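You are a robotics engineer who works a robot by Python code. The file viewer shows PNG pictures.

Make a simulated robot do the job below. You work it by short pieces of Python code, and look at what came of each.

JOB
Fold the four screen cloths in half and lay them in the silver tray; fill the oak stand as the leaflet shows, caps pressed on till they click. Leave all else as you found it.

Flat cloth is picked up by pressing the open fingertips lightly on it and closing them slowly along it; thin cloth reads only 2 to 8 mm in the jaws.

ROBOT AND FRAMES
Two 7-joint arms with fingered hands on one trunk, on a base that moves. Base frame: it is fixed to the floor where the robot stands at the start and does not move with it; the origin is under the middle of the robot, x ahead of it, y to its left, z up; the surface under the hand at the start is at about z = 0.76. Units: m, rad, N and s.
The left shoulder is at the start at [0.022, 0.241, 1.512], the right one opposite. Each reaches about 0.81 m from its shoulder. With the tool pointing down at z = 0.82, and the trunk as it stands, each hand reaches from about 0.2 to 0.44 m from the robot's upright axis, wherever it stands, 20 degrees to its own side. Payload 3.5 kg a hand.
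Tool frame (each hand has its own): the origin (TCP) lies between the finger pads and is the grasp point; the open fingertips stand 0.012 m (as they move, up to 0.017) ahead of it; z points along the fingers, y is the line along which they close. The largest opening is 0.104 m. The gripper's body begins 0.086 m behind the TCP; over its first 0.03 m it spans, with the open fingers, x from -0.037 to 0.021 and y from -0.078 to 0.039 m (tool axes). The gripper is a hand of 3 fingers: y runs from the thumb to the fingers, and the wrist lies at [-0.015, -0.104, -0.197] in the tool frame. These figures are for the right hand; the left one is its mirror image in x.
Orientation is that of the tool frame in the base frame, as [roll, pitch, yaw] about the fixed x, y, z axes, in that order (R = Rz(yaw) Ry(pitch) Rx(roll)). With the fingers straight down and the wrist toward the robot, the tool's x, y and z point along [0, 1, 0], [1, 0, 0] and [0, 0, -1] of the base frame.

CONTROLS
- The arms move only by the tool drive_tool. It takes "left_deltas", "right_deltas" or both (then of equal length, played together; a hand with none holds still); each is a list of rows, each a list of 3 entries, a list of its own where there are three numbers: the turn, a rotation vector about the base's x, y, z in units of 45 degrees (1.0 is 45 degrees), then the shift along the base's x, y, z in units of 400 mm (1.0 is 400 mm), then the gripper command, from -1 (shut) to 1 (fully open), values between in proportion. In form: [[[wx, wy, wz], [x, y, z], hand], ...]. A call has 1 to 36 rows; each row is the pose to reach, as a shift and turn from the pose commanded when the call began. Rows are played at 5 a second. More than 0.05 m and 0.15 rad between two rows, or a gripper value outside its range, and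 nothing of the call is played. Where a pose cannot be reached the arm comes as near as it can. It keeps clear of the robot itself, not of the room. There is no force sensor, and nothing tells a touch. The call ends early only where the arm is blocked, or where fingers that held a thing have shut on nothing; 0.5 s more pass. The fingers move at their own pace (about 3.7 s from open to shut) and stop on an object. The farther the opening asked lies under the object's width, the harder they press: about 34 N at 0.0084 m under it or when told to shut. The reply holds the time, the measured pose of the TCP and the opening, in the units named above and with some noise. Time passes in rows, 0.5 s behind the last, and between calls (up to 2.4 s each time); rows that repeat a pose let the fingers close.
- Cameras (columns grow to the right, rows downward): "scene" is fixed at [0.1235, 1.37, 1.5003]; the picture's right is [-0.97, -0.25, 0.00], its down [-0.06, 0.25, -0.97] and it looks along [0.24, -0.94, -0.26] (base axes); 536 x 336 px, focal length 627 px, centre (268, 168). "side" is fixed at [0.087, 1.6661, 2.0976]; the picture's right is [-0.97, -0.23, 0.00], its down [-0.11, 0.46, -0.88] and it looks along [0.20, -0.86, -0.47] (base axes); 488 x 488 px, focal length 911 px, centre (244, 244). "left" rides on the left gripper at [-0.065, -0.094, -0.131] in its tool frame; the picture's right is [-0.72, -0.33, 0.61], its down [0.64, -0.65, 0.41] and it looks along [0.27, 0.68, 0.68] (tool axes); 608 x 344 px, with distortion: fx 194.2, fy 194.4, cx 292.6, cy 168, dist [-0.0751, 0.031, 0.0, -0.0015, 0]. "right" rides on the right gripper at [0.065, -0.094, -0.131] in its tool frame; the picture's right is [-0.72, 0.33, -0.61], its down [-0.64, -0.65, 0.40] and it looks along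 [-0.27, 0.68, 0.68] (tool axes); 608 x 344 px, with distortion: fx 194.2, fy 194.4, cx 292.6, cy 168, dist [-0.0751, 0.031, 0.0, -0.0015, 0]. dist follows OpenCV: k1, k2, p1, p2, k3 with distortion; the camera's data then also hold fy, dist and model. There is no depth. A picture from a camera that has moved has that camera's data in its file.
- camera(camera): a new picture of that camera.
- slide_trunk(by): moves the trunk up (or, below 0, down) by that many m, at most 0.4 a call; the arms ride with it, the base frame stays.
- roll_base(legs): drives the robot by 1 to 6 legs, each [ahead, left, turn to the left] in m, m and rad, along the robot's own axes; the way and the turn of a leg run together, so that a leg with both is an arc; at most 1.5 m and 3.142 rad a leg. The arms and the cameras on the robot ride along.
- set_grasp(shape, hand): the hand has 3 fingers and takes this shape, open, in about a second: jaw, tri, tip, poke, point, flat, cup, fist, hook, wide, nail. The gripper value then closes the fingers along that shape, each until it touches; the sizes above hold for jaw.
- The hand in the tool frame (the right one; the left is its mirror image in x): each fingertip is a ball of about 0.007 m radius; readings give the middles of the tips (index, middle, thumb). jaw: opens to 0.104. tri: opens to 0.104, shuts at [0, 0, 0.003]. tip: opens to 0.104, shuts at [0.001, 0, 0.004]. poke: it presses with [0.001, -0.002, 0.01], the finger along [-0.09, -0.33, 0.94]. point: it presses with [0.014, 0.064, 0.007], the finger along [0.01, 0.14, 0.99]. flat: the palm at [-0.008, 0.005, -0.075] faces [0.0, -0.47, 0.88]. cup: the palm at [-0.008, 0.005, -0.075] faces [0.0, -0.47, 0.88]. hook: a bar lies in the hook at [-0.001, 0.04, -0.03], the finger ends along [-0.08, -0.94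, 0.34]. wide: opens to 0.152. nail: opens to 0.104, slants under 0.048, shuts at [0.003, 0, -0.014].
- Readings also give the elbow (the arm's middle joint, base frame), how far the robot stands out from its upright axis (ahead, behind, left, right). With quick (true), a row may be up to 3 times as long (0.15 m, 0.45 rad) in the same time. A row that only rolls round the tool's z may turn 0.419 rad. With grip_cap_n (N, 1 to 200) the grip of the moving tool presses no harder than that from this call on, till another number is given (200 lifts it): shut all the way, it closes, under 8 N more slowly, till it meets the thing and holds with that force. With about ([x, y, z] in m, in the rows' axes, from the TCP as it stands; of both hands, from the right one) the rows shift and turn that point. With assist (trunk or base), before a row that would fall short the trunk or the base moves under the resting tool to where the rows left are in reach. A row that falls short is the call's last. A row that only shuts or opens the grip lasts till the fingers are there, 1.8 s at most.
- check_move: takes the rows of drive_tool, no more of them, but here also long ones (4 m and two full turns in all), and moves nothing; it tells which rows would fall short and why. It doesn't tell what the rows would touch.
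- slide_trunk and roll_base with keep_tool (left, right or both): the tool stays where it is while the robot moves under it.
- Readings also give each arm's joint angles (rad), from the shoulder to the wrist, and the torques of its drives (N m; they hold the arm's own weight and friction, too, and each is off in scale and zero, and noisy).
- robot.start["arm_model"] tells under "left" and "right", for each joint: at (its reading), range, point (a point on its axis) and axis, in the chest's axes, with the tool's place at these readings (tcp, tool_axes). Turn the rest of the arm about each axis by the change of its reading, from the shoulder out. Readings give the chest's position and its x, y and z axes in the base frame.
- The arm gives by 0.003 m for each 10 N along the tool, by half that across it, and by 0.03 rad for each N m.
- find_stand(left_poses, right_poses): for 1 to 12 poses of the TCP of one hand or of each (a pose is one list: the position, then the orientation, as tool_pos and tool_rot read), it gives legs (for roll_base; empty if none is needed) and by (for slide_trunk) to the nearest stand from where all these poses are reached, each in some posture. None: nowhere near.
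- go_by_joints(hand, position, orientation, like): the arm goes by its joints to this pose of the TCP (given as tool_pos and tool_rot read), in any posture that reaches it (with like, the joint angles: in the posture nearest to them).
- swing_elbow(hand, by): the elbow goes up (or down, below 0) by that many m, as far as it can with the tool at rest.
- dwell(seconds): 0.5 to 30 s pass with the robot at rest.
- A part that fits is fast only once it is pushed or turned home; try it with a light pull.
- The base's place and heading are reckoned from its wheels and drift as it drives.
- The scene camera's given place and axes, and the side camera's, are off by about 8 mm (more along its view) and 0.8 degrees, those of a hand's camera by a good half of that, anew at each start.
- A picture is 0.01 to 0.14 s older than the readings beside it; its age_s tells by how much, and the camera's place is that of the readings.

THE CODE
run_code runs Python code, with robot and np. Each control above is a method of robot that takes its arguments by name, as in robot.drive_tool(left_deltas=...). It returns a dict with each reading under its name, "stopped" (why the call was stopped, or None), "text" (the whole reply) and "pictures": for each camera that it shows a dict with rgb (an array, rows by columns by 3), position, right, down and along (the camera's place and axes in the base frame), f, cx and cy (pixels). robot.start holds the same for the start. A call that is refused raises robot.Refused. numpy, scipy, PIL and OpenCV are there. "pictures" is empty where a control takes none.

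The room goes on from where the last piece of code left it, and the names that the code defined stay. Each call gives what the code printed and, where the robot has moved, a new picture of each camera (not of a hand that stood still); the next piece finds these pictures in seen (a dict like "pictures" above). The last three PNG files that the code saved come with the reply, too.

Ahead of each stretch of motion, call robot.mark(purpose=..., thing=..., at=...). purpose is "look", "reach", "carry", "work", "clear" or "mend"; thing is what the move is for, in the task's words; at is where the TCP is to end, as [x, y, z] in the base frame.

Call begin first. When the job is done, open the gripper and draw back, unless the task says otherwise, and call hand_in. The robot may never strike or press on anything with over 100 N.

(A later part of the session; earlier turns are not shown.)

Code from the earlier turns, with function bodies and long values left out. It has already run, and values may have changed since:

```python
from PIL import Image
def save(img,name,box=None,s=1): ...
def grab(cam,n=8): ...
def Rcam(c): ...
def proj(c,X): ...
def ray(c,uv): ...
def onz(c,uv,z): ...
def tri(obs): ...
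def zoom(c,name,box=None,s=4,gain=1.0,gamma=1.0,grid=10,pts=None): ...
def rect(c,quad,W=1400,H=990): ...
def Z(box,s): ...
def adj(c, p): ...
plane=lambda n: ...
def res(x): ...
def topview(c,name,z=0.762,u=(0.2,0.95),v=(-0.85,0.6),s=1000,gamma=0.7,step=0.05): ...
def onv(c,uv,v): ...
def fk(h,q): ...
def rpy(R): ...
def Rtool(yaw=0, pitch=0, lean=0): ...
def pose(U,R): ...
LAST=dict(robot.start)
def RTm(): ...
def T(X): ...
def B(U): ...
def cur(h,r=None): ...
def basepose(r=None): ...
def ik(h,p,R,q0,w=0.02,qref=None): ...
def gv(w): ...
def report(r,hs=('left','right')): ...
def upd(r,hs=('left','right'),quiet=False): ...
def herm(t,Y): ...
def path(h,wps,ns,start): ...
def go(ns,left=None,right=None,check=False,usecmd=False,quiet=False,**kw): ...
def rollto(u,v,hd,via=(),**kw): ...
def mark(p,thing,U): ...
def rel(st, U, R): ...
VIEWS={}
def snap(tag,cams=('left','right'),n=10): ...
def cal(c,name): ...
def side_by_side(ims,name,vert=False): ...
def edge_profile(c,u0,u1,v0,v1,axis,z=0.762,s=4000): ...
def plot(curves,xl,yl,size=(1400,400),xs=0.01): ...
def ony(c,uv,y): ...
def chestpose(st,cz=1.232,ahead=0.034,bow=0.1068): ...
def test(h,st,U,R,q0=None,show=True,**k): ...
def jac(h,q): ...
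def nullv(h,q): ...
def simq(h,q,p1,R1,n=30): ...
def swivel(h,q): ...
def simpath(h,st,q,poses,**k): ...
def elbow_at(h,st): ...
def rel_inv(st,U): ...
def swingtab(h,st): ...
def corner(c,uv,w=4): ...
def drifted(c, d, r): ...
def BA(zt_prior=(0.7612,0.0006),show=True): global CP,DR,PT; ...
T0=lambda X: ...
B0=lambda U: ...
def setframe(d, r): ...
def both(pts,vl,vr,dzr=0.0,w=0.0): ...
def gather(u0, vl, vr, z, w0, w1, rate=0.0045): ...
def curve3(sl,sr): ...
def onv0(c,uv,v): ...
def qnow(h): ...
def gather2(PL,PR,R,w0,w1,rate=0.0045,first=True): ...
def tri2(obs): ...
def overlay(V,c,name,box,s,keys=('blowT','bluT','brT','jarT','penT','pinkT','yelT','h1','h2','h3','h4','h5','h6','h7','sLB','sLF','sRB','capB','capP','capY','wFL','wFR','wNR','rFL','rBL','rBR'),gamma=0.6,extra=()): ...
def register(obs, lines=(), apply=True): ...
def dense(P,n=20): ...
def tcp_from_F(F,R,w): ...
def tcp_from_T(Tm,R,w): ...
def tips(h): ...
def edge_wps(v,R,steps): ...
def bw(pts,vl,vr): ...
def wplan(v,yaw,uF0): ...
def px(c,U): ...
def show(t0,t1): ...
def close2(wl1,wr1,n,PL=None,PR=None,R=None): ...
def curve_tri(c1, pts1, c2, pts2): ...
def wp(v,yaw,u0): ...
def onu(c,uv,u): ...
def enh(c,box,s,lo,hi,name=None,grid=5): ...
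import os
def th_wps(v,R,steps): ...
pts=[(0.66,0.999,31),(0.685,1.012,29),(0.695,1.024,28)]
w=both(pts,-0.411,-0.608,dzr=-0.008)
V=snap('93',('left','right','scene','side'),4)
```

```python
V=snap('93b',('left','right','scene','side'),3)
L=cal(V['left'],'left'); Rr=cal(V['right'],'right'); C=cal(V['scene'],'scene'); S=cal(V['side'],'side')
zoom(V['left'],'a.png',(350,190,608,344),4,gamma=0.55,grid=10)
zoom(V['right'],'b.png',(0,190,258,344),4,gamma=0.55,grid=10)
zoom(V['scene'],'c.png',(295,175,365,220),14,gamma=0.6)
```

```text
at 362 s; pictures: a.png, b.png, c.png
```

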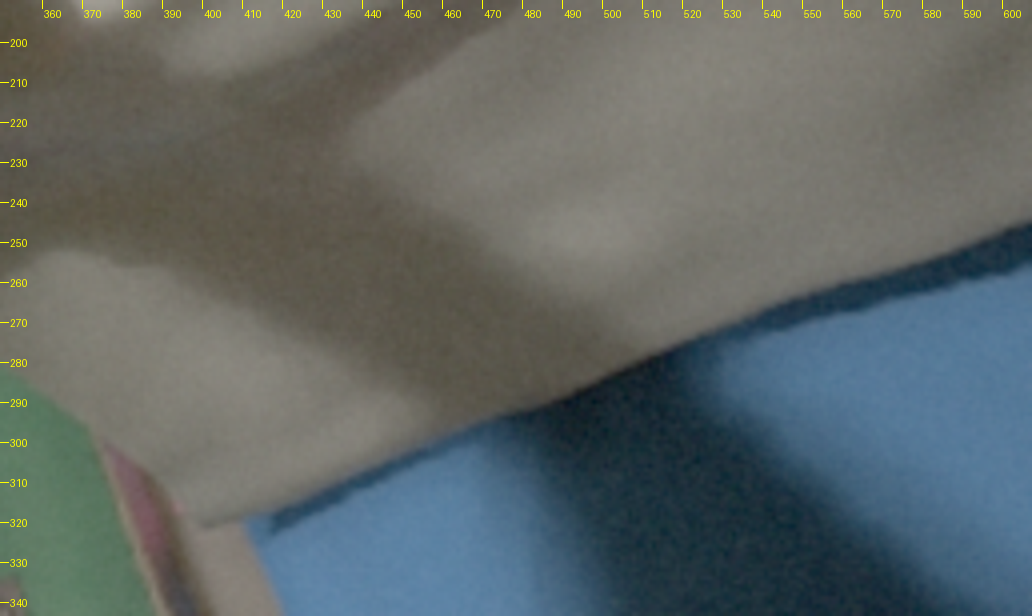

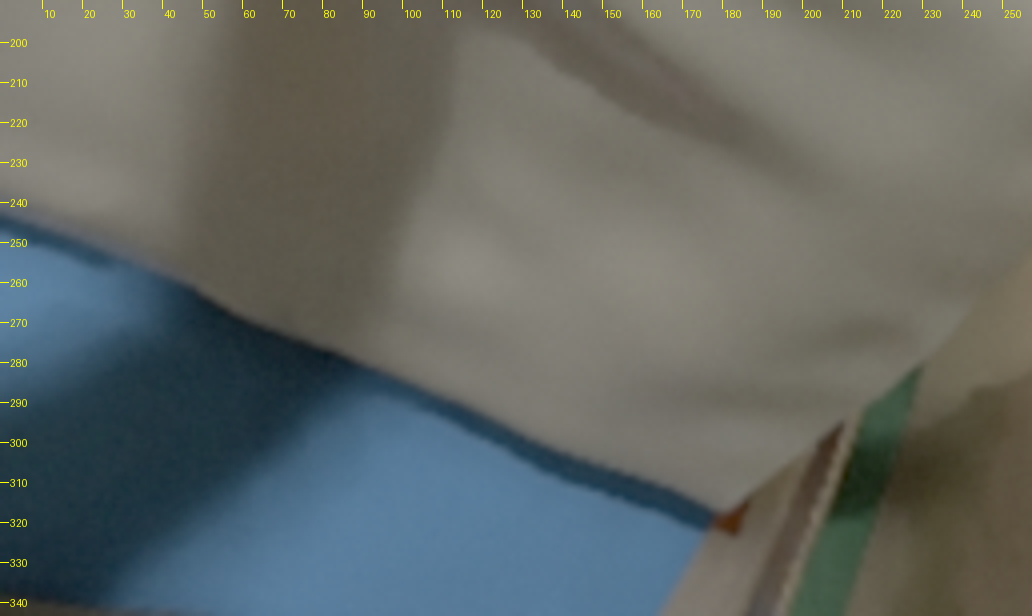

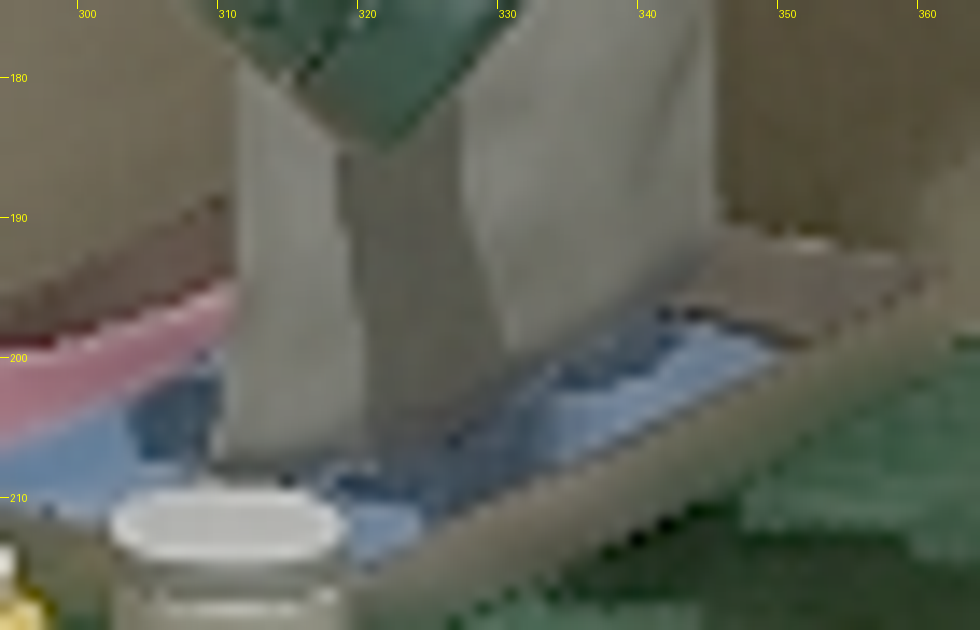

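```python
print(tri2([(L,(398,321),0),(C,(309.8,207.5),1)]),tri2([(Rr,(180,319),0),(C,(346,191),1)]))
for uv,v in (((309.8,207.5),-0.39),((310,209),-0.39),((346,191),-0.63),((344,194),-0.63)): print(onv0(C,uv,v).round(4))
eC=[(309.8,207.5),(316,207),(321,206.3),(326,204),(331,200.5),(337,196.5),(342,193.5),(346,191)]
curve_tri((L,0),[(415,316),(450,301),(490,290),(540,267),(600,247)],(C,1),eC)
```

```text
(array([ 0.6956, -0.3861,  0.8026]), [np.float64(0.0009), np.float64(0.0009)]) (array([ 0.6934, -0.63  ,  0.7998]), [np.float64(0.0015), np.float64(0.0015)])
[ 0.6972 -0.39    0.8007]
[ 0.6963 -0.39    0.7954]
[ 0.6951 -0.63    0.8001]
[ 0.7033 -0.63    0.7868]
(415, 316) [ 0.6964 -0.4066  0.797 ] 0.0002
(450, 301) [ 0.6999 -0.451   0.7866] 0.0
(490, 290) [ 0.6938 -0.4933  0.7877] 0.0002
(540, 267) [ 0.6931 -0.543   0.7942] 0.0
(600, 247) [ 0.6914 -0.5848  0.7993] 0.0002
at 362 s; pictures: none, as the robot has not moved
```

```python
Vs=snap('93c',('scene','side'),25)
zoom(Vs['side'],'t.png',(265,225,345,285),9,gamma=0.55); a=Image.open('t.png').copy()
zoom(Vs['scene'],'t.png',(295,170,355,220),11,gamma=0.55); b_=Image.open('t.png').copy()
side_by_side([a,b_],'a.png')
ims=[]
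for k,box in (('87b',(385,185,430,240)),('88',(310,175,360,220)),('91',(310,175,360,220)),('92',(322,185,372,230))):
    zoom(VIEWS[k]['scene'],'t.png',box,8,gamma=0.55); ims.append(Image.open('t.png').copy())
side_by_side(ims,'b.png')
os.remove('t.png')
C92=cal(VIEWS['92']['scene'],'scene')
print(onv0(C92,(333,222.5),-0.39).round(4),onv0(C92,(365.5,203),-0.63).round(4))
print(tri2([(cal(VIEWS['92']['right'],'right'),(171,342),0),(C92,(365.5,203),1)]))
```

```text
[ 0.6031 -0.39    0.7666] [ 0.6118 -0.63    0.7695]
(array([ 0.6133, -0.6331,  0.7683]), [np.float64(0.0001), np.float64(0.0001)])
at 362 s; pictures: a.png, b.png
```

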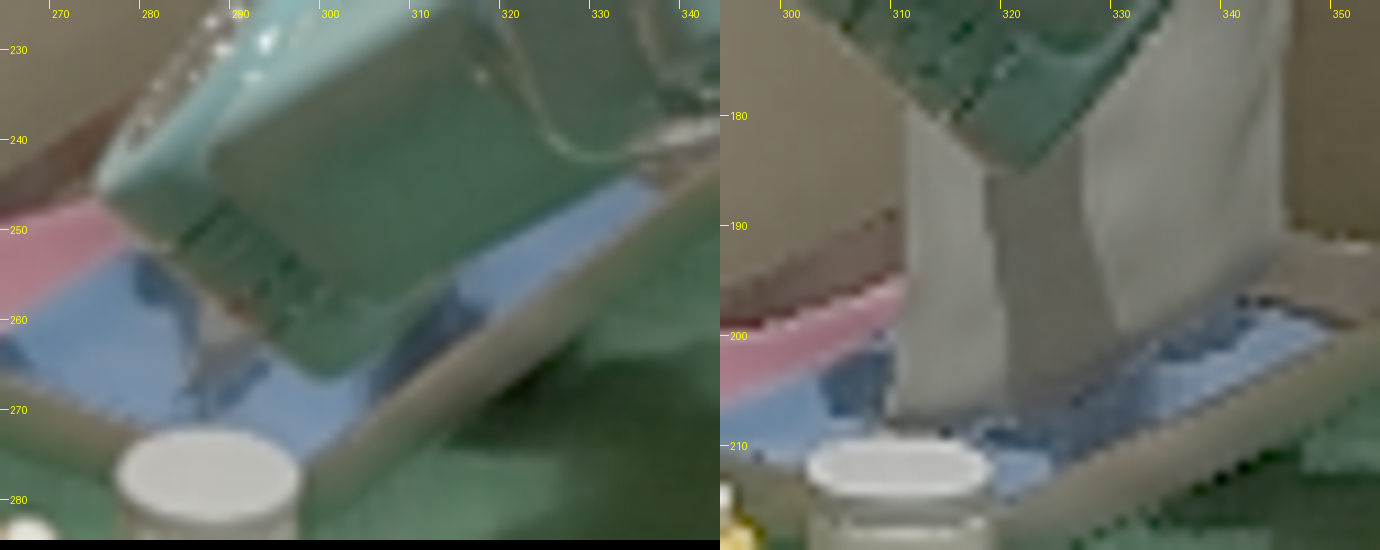

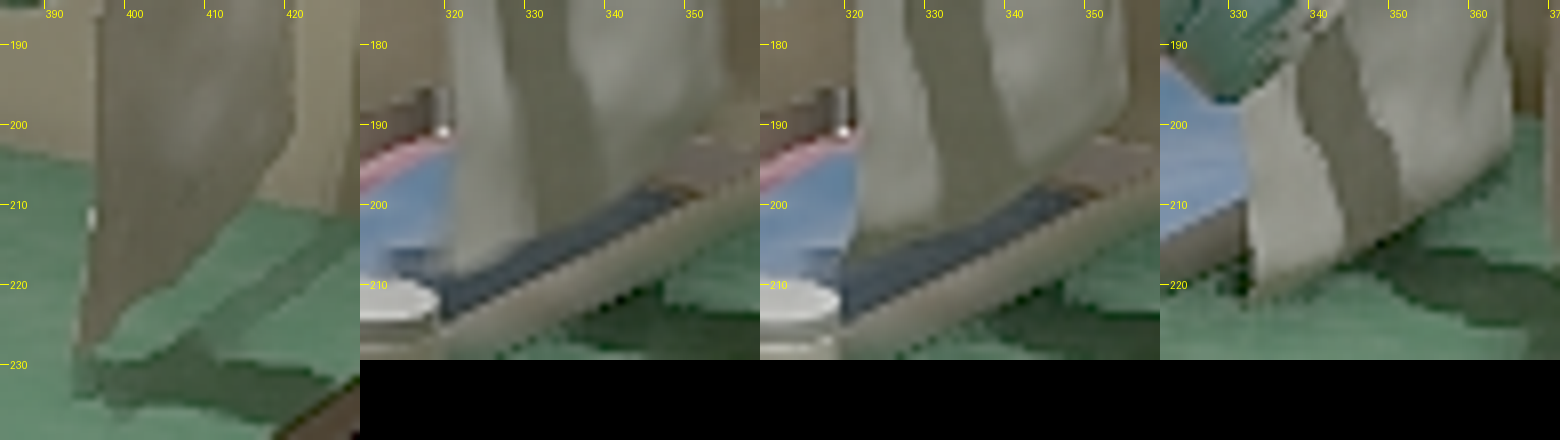

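```python
ptsL=[(0.68,1.04,29),(0.662,1.034,30),(0.662,1.021,30),(0.715,1.019,28),(0.76,1.006,27),(0.785,0.975,27),(0.795,0.93,28),(0.797,0.885,30)]
ptsR=[(0.68,1.022,29),(0.662,1.011,30),(0.662,0.996,30),(0.715,0.992,28),(0.76,0.979,27),(0.785,0.952,27),(0.793,0.912,28),(0.793,0.873,30)]
w=dict(left=[([u,-0.411,z],Rtool(0,p),0) for u,z,p in ptsL],right=[([u,-0.608,z],Rtool(0,p),0) for u,z,p in ptsR])
ns=[3,3,3,5,4,3,3,4]
go(ns,check=True,**w)
for h in ('left','right'): simpath(h,tuple(basepose()),qnow(h),[(a,b_) for a,b_,c in w[h]])
```

```text
every row is in reach
left fingertips at the last pose, as now bent (base frame): [[0.602, -0.669, 0.883], [0.597, -0.65, 0.881], [0.599, -0.661, 0.883]]
right fingertips at the last pose, as now bent (base frame): [[0.54, -0.843, 0.874], [0.517, -0.852, 0.87], [0.533, -0.846, 0.88]]
  left [ 0.68  -0.411  1.04 ] q [ 0.95  0.01 -0.97  1.71 -0.45 -1.86  1.12] elbow [ 0.498 -0.144  1.04 ] wrist [ 0.49 -0.4   1.16] sw 43
  left [ 0.662 -0.411  1.034] q [ 0.92  0.01 -1.02  1.75 -0.49 -1.89  1.13] elbow [ 0.491 -0.144  1.033] wrist [ 0.47 -0.4   1.15] sw 43
  left [ 0.662 -0.411  1.021] q [ 0.9   0.01 -1.03  1.73 -0.5  -1.87  1.16] elbow [ 0.488 -0.14   1.028] wrist [ 0.47 -0.4   1.14] sw 43
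  left [ 0.715 -0.411  1.019] q [ 0.95  0.04 -0.94  1.6  -0.41 -1.73  1.15] elbow [ 0.503 -0.137  1.042] wrist [ 0.53 -0.4   1.14] sw 42
  left [ 0.76  -0.411  1.006] q [ 0.99  0.05 -0.9   1.43 -0.35 -1.59  1.16] elbow [ 0.512 -0.137  1.052] wrist [ 0.58 -0.4   1.13] sw 42
  left [ 0.785 -0.411  0.975] q [ 0.99  0.05 -0.9   1.29 -0.36 -1.45  1.21] elbow [ 0.511 -0.137  1.051] wrist [ 0.6 -0.4  1.1] sw 43
  left [ 0.795 -0.411  0.93 ] q [ 0.95  0.04 -0.93  1.16 -0.41 -1.33  1.31] elbow [ 0.503 -0.138  1.042] wrist [ 0.61 -0.4   1.06] sw 43
  left [ 0.797 -0.411  0.885] q [ 0.92  0.01 -0.98  1.01 -0.5  -1.22  1.45] elbow [ 0.492 -0.143  1.034] wrist [ 0.61 -0.4   1.  ] sw 45
  right [ 0.68  -0.608  1.022] q [ 0.76  0.25 -0.35  1.64  0.49 -1.   -0.  ] elbow [ 0.247 -0.609  1.012] wrist [ 0.49 -0.62  1.14] sw 24
  right [ 0.662 -0.608  1.011] q [ 0.68  0.28 -0.33  1.71  0.49 -0.98  0.  ] elbow [ 0.226 -0.61   0.999] wrist [ 0.47 -0.62  1.13] sw 25
  right [ 0.662 -0.608  0.996] q [ 0.65  0.28 -0.34  1.69  0.49 -0.94 -0.01] elbow [ 0.221 -0.607  0.995] wrist [ 0.47 -0.62  1.11] sw 25
  right [ 0.715 -0.608  0.992] q [ 0.82  0.19 -0.38  1.41  0.49 -0.88 -0.06] elbow [ 0.268 -0.598  1.022] wrist [ 0.53 -0.62  1.12] sw 23
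  right [ 0.76  -0.608  0.979] q [ 0.96  0.11 -0.41  1.1   0.52 -0.76 -0.14] elbow [ 0.306 -0.585  1.051] wrist [ 0.58 -0.62  1.11] sw 23
  right [ 0.785 -0.608  0.952] q [ 1.04  0.04 -0.43  0.83  0.6  -0.6  -0.25] elbow [ 0.327 -0.573  1.071] wrist [ 0.6  -0.62  1.08] sw 23
  right [ 0.793 -0.608  0.912] q [ 1.08 -0.01 -0.45  0.57  0.79 -0.41 -0.48] elbow [ 0.339 -0.562  1.082] wrist [ 0.61 -0.62  1.04] sw 23
  right [ 0.793 -0.608  0.873] q [ 1.26 -0.16 -0.16 -0.05  1.81 -0.27 -1.83] elbow [ 0.372 -0.535  1.136] wrist [ 0.6  -0.6   0.99] sw -174
at 362 s; pictures: scene, side
```

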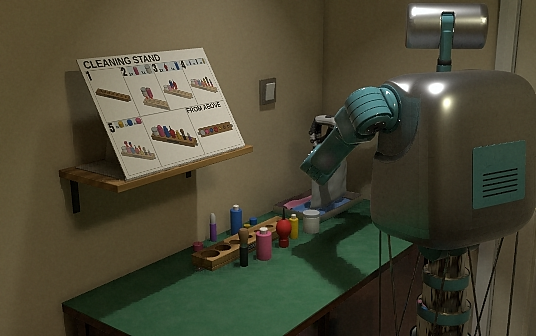

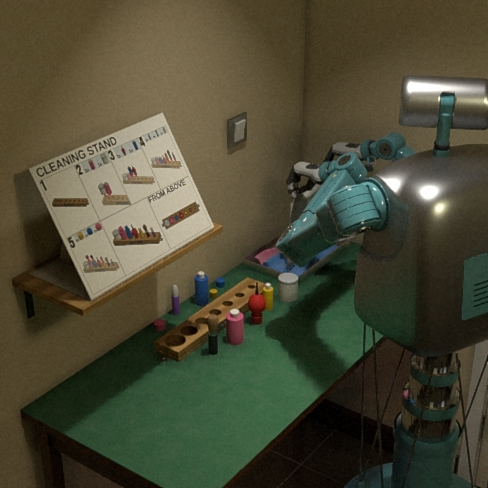

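```python
w5={h:w[h][:5] for h in w}
r=go([3,3,3,5,5],**w5)
V=snap('94',('left','right','scene','side'),6)
zoom(V['scene'],'a.png',(275,165,365,225),12,gamma=0.6)
zoom(V['side'],'b.png',(245,215,355,290),10,gamma=0.6)
```

```text
t 365.8 stopped None base [  0.143  -0.225 -24.508] chest z 1.233 out [0.75, 0.24, 0.31, 0.35]
  left [ 0.7597 -0.4106  1.0058] z-axis [ 0.446 -0.001 -0.895] y-axis [0.895 0.002 0.446] w 0.0 elbow [ 0.516 -0.136  1.05 ] q [ 0.98  0.05 -0.89  1.46 -0.35 -1.61  1.15] 
     tips [[-0.0068, 0.0025, 0.0042], [0.0096, -0.0079, 0.0001], [0.0003, -0.0022, 0.0011]] tau [16.67, -1.49, 4.4, 4.55, -0.94, 0.33, 0.02]
  right [ 0.7607 -0.6081  0.9786] z-axis [ 0.455  0.004 -0.89 ] y-axis [ 0.89  -0.006  0.455] w 0.0 elbow [ 0.303 -0.604  1.055] q [ 0.97  0.18 -0.54  1.14  0.56 -0.73 -0.02] 
     tips [[0.0062, 0.0099, 0.0042], [-0.0101, -0.0093, -0.0014], [0.0009, 0.0066, -0.0038]] tau [16.08, -0.65, 3.66, 5.92, 0.03, 0.94, 0.13]
at 366 s; pictures: scene, right, left, side, a.png, b.png
```

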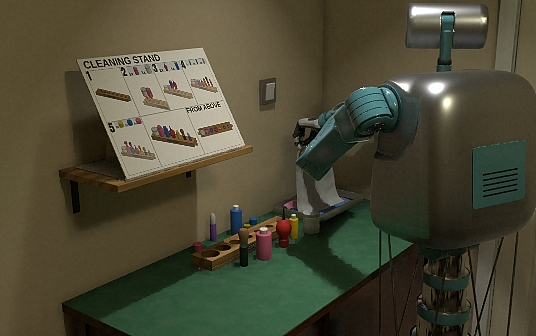

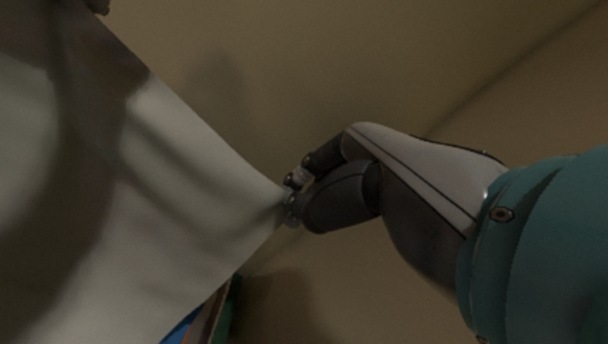

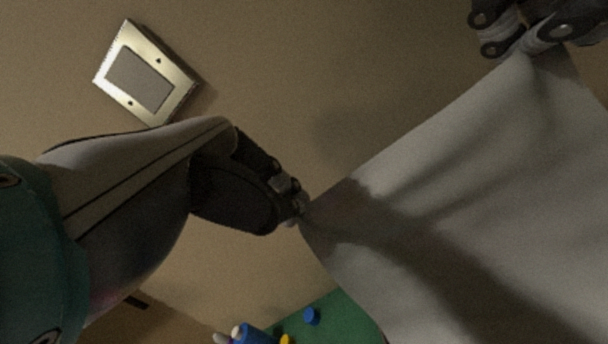

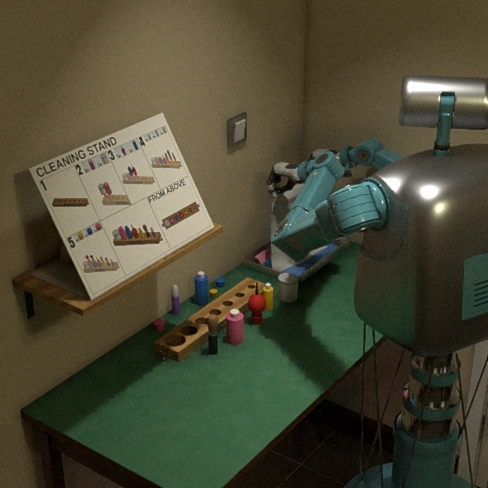

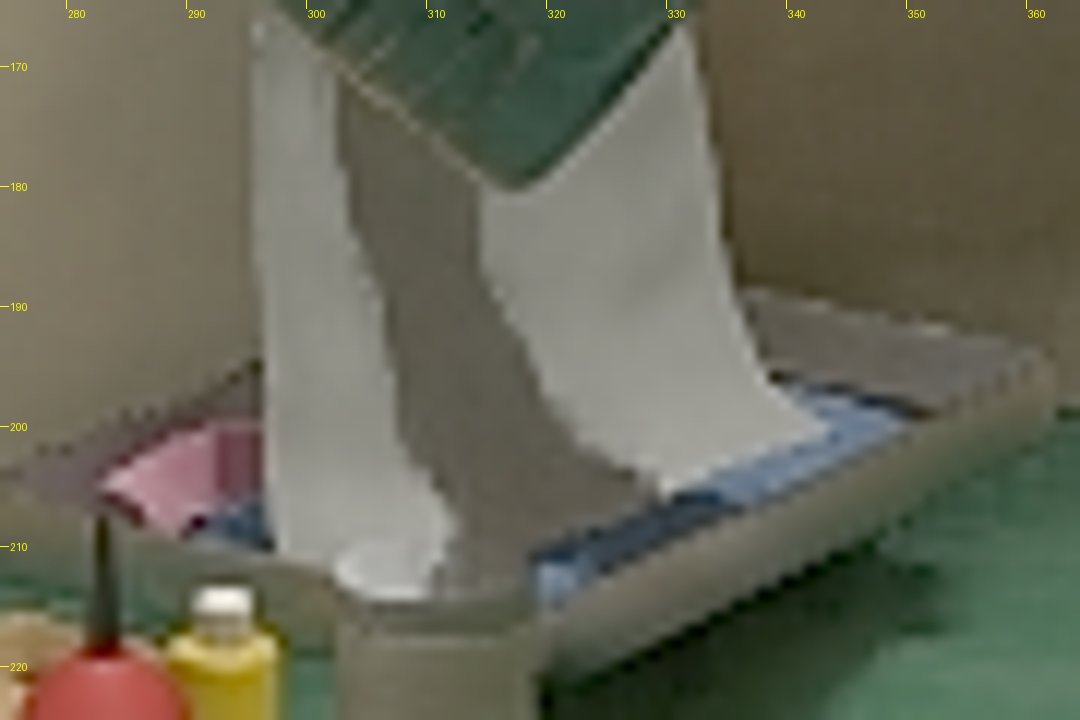

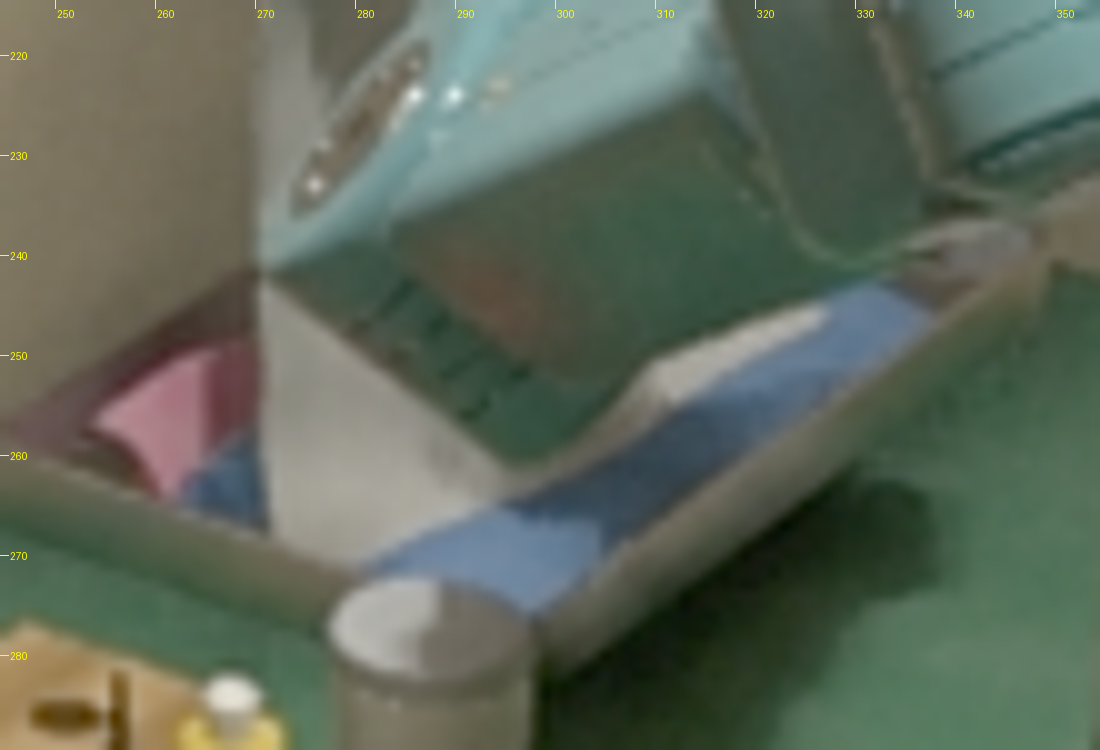

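```python
S=cal(V['side'],'side'); C=cal(V['scene'],'scene')
for uv in ((280,272),(287,267.5),(295,264.5),(305,260),(315,252.5),(327,246)): print(uv,[T0(onz(S,uv,z))[:2].round(3).tolist() for z in (0.774,0.78)])
print(tri2([(S,(327,246),1),(C,(343.5,200),1)]))
print([onv0(S,uv,-0.388).round(3).tolist() for uv in ((270,230),(270.5,250),(271.5,268))],[onv0(C,uv,-0.388).round(3).tolist() for uv in ((295.5,170),(296.5,195),(297.5,210))])
```

```text
(280, 272) [[0.713, -0.381], [0.707, -0.372]]
(287, 267.5) [[0.711, -0.415], [0.706, -0.406]]
(295, 264.5) [[0.702, -0.444], [0.696, -0.435]]
(305, 260) [[0.693, -0.486], [0.687, -0.476]]
(315, 252.5) [[0.694, -0.544], [0.688, -0.534]]
(327, 246) [[0.686, -0.602], [0.681, -0.592]]
(array([ 0.6871, -0.6013,  0.7739]), [np.float64(0.0008), np.float64(0.0008)])
[[0.756, -0.388, 0.897], [0.753, -0.388, 0.832], [0.748, -0.388, 0.772]] [[0.757, -0.388, 0.925], [0.752, -0.388, 0.836], [0.747, -0.388, 0.782]]
at 366 s; pictures: none, as the robot has not moved
```

```python
mark('mend','white screen cloth',[0.66,-0.514,1.016])
ptsL=[(0.735,1.04,28),(0.685,1.048,29),(0.66,1.042,30),(0.659,1.028,30),(0.684,1.025,29),(0.716,1.004,28),(0.755,0.973,28)]
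ptsR=[(0.735,1.016,28),(0.685,1.025,29),(0.66,1.019,30),(0.659,1.004,30),(0.684,1.001,29),(0.716,0.981,28),(0.755,0.951,28)]
w=dict(left=[([u,-0.416,z],Rtool(0,p),0) for u,z,p in ptsL],right=[([u,-0.612,z],Rtool(0,p),0) for u,z,p in ptsR])
simpath('right',tuple(basepose()),qnow('right'),[(a,b_) for a,b_,c in w['right']])
go([3,4,4,4,3,3,4],check=True,**w);
```

```text
right [ 0.735 -0.612  1.016] q [ 0.95  0.24 -0.52  1.32  0.55 -0.84  0.04] elbow [ 0.285 -0.619  1.053] wrist [ 0.55 -0.63  1.14] sw 32
  right [ 0.685 -0.612  1.025] q [ 0.82  0.35 -0.47  1.61  0.54 -0.94  0.11] elbow [ 0.244 -0.636  1.03 ] wrist [ 0.5  -0.63  1.15] sw 33
  right [ 0.66  -0.612  1.019] q [ 0.74  0.4  -0.45  1.72  0.53 -0.94  0.13] elbow [ 0.219 -0.64   1.017] wrist [ 0.47 -0.63  1.14] sw 34
  right [ 0.659 -0.612  1.004] q [ 0.71  0.4  -0.45  1.71  0.52 -0.9   0.12] elbow [ 0.213 -0.638  1.012] wrist [ 0.47 -0.63  1.12] sw 34
  right [ 0.684 -0.612  1.001] q [ 0.78  0.35 -0.48  1.58  0.53 -0.88  0.1 ] elbow [ 0.236 -0.632  1.021] wrist [ 0.5  -0.63  1.12] sw 33
  right [ 0.716 -0.612  0.981] q [ 0.85  0.28 -0.52  1.38  0.54 -0.8   0.04] elbow [ 0.262 -0.62   1.031] wrist [ 0.53 -0.63  1.11] sw 32
  right [ 0.755 -0.612  0.951] q [ 0.94  0.18 -0.56  1.08  0.59 -0.63 -0.07] elbow [ 0.293 -0.602  1.048] wrist [ 0.57 -0.63  1.08] sw 32
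every row is in reach
left fingertips at the last pose, as now bent (base frame): [[0.561, -0.66, 0.971], [0.556, -0.64, 0.969], [0.558, -0.652, 0.971]]
right fingertips at the last pose, as now bent (base frame): [[0.502, -0.833, 0.952], [0.479, -0.842, 0.949], [0.495, -0.837, 0.958]]
at 366 s; pictures: scene, side
```

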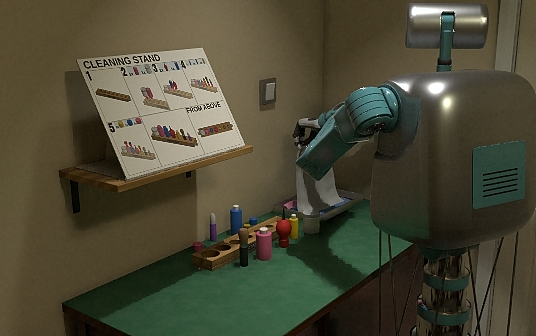

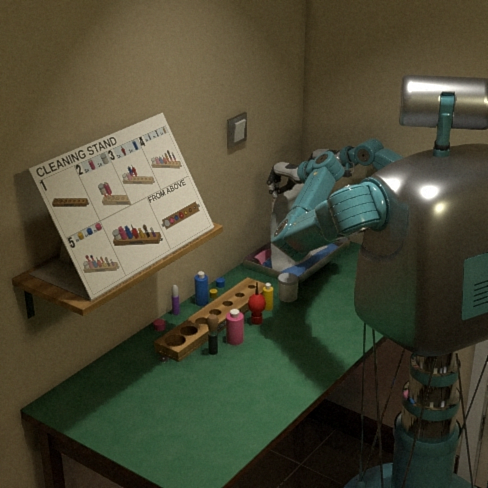

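```python
r=upd(robot.swing_elbow(hand='right',by=-0.018))
simpath('right',tuple(basepose()),qnow('right'),[(a,b_) for a,b_,c in w['right']][:4])
assert T(LAST['right_elbow'])[1]>-0.58
r=go([3,4,4,4,3,3,4],**w)
V=snap('95',('left','right','scene','side'),6)
zoom(V['scene'],'a.png',(275,165,365,225),12,gamma=0.6)
zoom(V['side'],'b.png',(245,215,355,290),10,gamma=0.6)
```

```text
t 367.0 stopped None base [  0.143  -0.225 -24.508] chest z 1.2324 out [0.75, 0.24, 0.31, 0.31]
  left [ 0.7597 -0.4106  1.0061] z-axis [ 0.448 -0.002 -0.894] y-axis [0.894 0.002 0.448] w 0.0 elbow [ 0.516 -0.136  1.049] q [ 0.98  0.05 -0.89  1.46 -0.35 -1.61  1.15] 
     tips [[-0.0068, 0.0025, 0.0042], [0.0096, -0.0079, 0.0001], [0.0003, -0.0022, 0.0011]] tau [16.92, -1.37, 4.43, 4.19, -0.88, 0.32, 0.01]
  right [ 0.7603 -0.608   0.9789] z-axis [ 0.451  0.002 -0.893] y-axis [ 0.893 -0.003  0.451] w 0.0 elbow [ 0.31  -0.575  1.042] q [ 0.92  0.07 -0.32  1.14  0.48 -0.8  -0.19] 
     tips [[0.0062, 0.0099, 0.0042], [-0.0101, -0.0093, -0.0014], [0.0009, 0.0066, -0.0038]] tau [15.91, -0.28, 1.7, 6.04, 0.08, 0.91, 0.16]
  right [ 0.735 -0.612  1.016] q [ 0.89  0.11 -0.3   1.32  0.47 -0.92 -0.14] elbow [ 0.294 -0.584  1.037] wrist [ 0.55 -0.63  1.14] sw 17
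  right [ 0.685 -0.612  1.025] q [ 0.76  0.18 -0.27  1.61  0.48 -1.03 -0.09] elbow [ 0.257 -0.593  1.009] wrist [ 0.5  -0.63  1.15] sw 18
  right [ 0.66  -0.612  1.019] q [ 0.67  0.22 -0.25  1.72  0.49 -1.04 -0.08] elbow [ 0.233 -0.595  0.994] wrist [ 0.47 -0.63  1.14] sw 19
  right [ 0.659 -0.612  1.004] q [ 0.64  0.22 -0.25  1.71  0.49 -1.   -0.1 ] elbow [ 0.226 -0.592  0.989] wrist [ 0.47 -0.63  1.12] sw 19
t 372.9 stopped None base [  0.143  -0.225 -24.508] chest z 1.233 out [0.74, 0.24, 0.31, 0.35]
  left [ 0.7552 -0.4158  0.9727] z-axis [ 0.471 -0.002 -0.882] y-axis [ 0.882 -0.003  0.471] w 0.0 elbow [ 0.507 -0.134  1.039] q [ 0.94  0.05 -0.95  1.41 -0.41 -1.55  1.24] 
     tips [[-0.0068, 0.0025, 0.0042], [0.0096, -0.0079, 0.0001], [0.0003, -0.0022, 0.0011]] tau [16.58, -1.15, 4.44, 4.49, -0.91, 0.25, -0.02]
  right [ 0.7545 -0.6124  0.9508] z-axis [ 0.474 -0.    -0.881] y-axis [0.881 0.002 0.474] w 0.0 elbow [ 0.293 -0.599  1.04 ] q [ 0.9   0.18 -0.51  1.13  0.57 -0.65 -0.09] 
     tips [[0.0062, 0.0099, 0.0042], [-0.0101, -0.0093, -0.0014], [0.0009, 0.0066, -0.0038]] tau [15.58, 0.19, 3.48, 6.17, 0.15, 0.87, 0.09]
at 373 s; pictures: scene, right, left, side, a.png, b.png
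```

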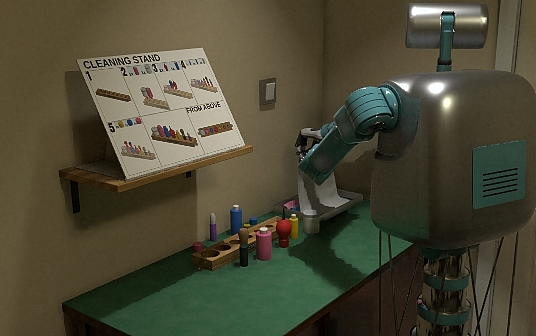

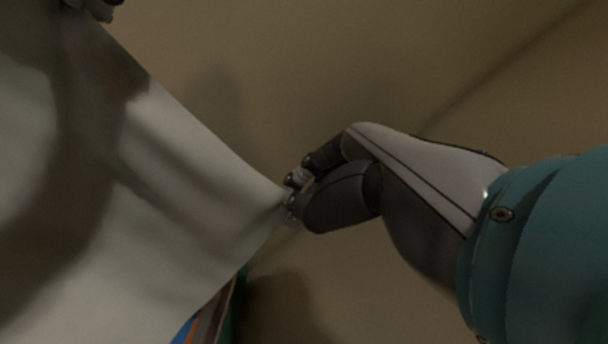

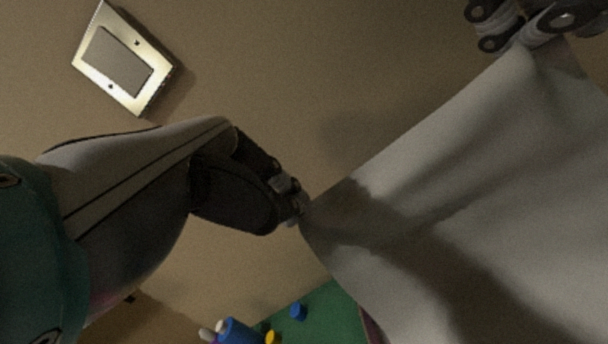

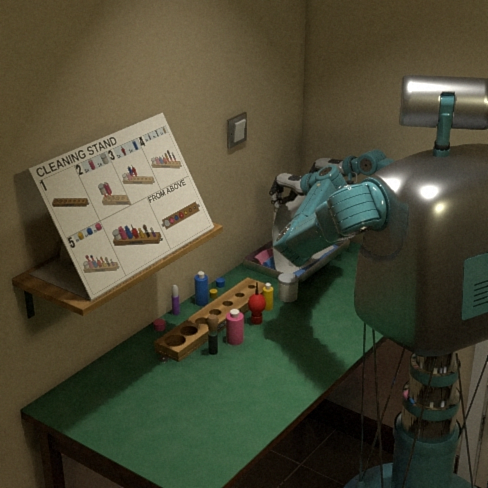

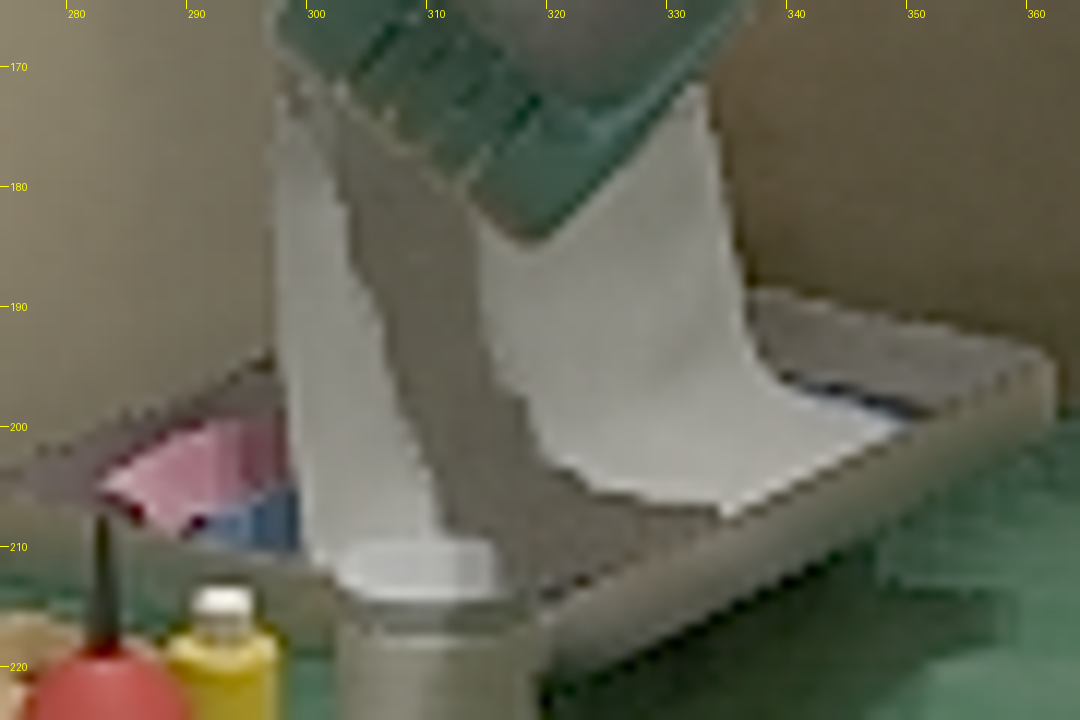

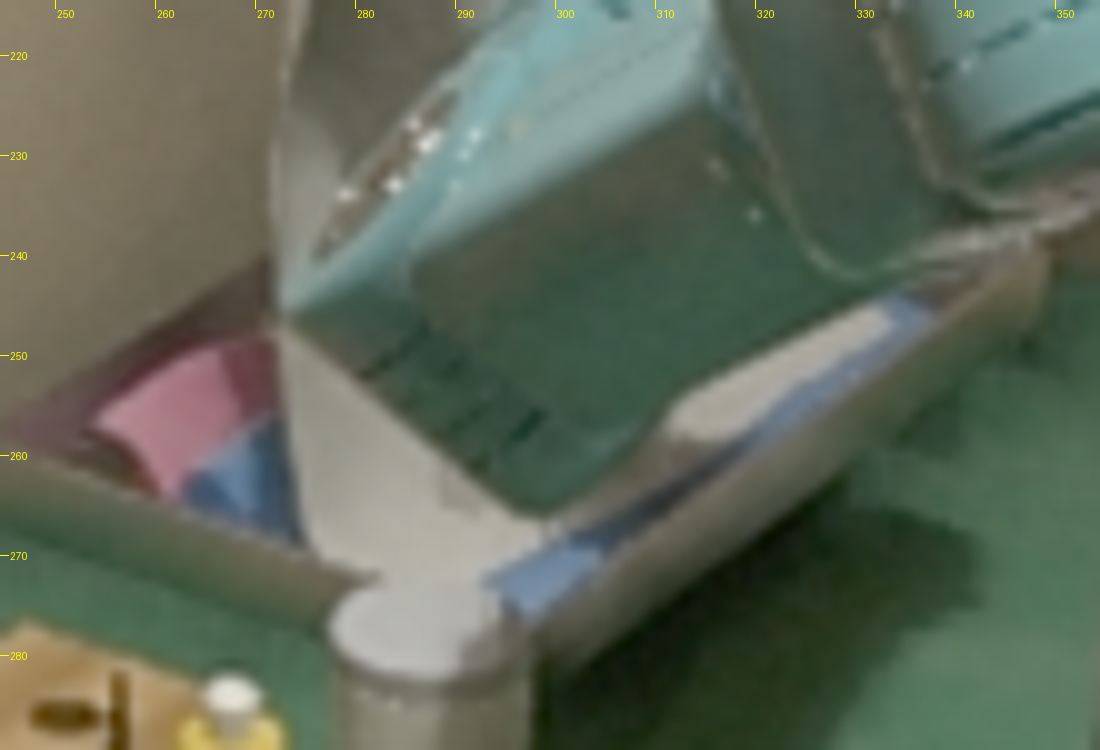

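```python
mark('work','white screen cloth',[0.685,-0.514,0.805])
ptsL=[(0.787,0.935,28),(0.80,0.89,29),(0.768,0.878,30),(0.725,0.85,31),(0.695,0.82,31)]
ptsR=[(0.781,0.915,28),(0.786,0.879,29),(0.758,0.868,30),(0.72,0.843,31),(0.692,0.815,31)]
w=dict(left=[([u,-0.414,z],Rtool(0,p),0) for u,z,p in ptsL],right=[([u,-0.610,z],Rtool(0,p),0) for u,z,p in ptsR])
r=go([3,4,4,4,4],**w)
V=snap('96',('left','right','scene','side'),6)
L=cal(V['left'],'left'); Rr=cal(V['right'],'right')
zoom(V['left'],'a.png',(250,0,608,344),3,gamma=0.55,grid=20)
zoom(V['right'],'b.png',(0,0,358,344),3,gamma=0.55,grid=20)
a=topview(L,None,0.777,(0.6,0.87),(-0.70,-0.33),2000,0.6); b_=topview(Rr,None,0.777,(0.6,0.87),(-0.70,-0.33),2000,0.6)
side_by_side([a,b_],'c.png')
```

```text
t 377.2 stopped None base [  0.143  -0.225 -24.508] chest z 1.2328 out [0.68, 0.24, 0.3, 0.37]
  left [ 0.6952 -0.4146  0.8202] z-axis [ 0.515  0.001 -0.857] y-axis [ 0.857 -0.001  0.515] w 0.0 elbow [ 0.447 -0.131  0.987] q [ 0.7  -0.02 -1.12  1.16 -0.68 -1.39  1.6 ] 
     tips [[-0.0068, 0.0025, 0.0042], [0.0096, -0.0079, 0.0001], [0.0003, -0.0022, 0.0011]] tau [13.65, -2.44, 3.5, 4.76, -0.84, 0.03, -0.02]
  right [ 0.6918 -0.6108  0.8147] z-axis [ 0.512 -0.001 -0.859] y-axis [0.859 0.002 0.512] w 0.0 elbow [ 0.229 -0.588  0.986] q [ 0.63  0.24 -0.54  1.08  0.74 -0.29 -0.32] 
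     tips [[0.0062, 0.0099, 0.0042], [-0.0101, -0.0093, -0.0014], [0.0009, 0.0066, -0.0038]] tau [12.87, 0.86, 2.72, 6.09, 0.22, 0.79, 0.16]
at 378 s; pictures: scene, right, left, side, a.png, b.png, c.png
```

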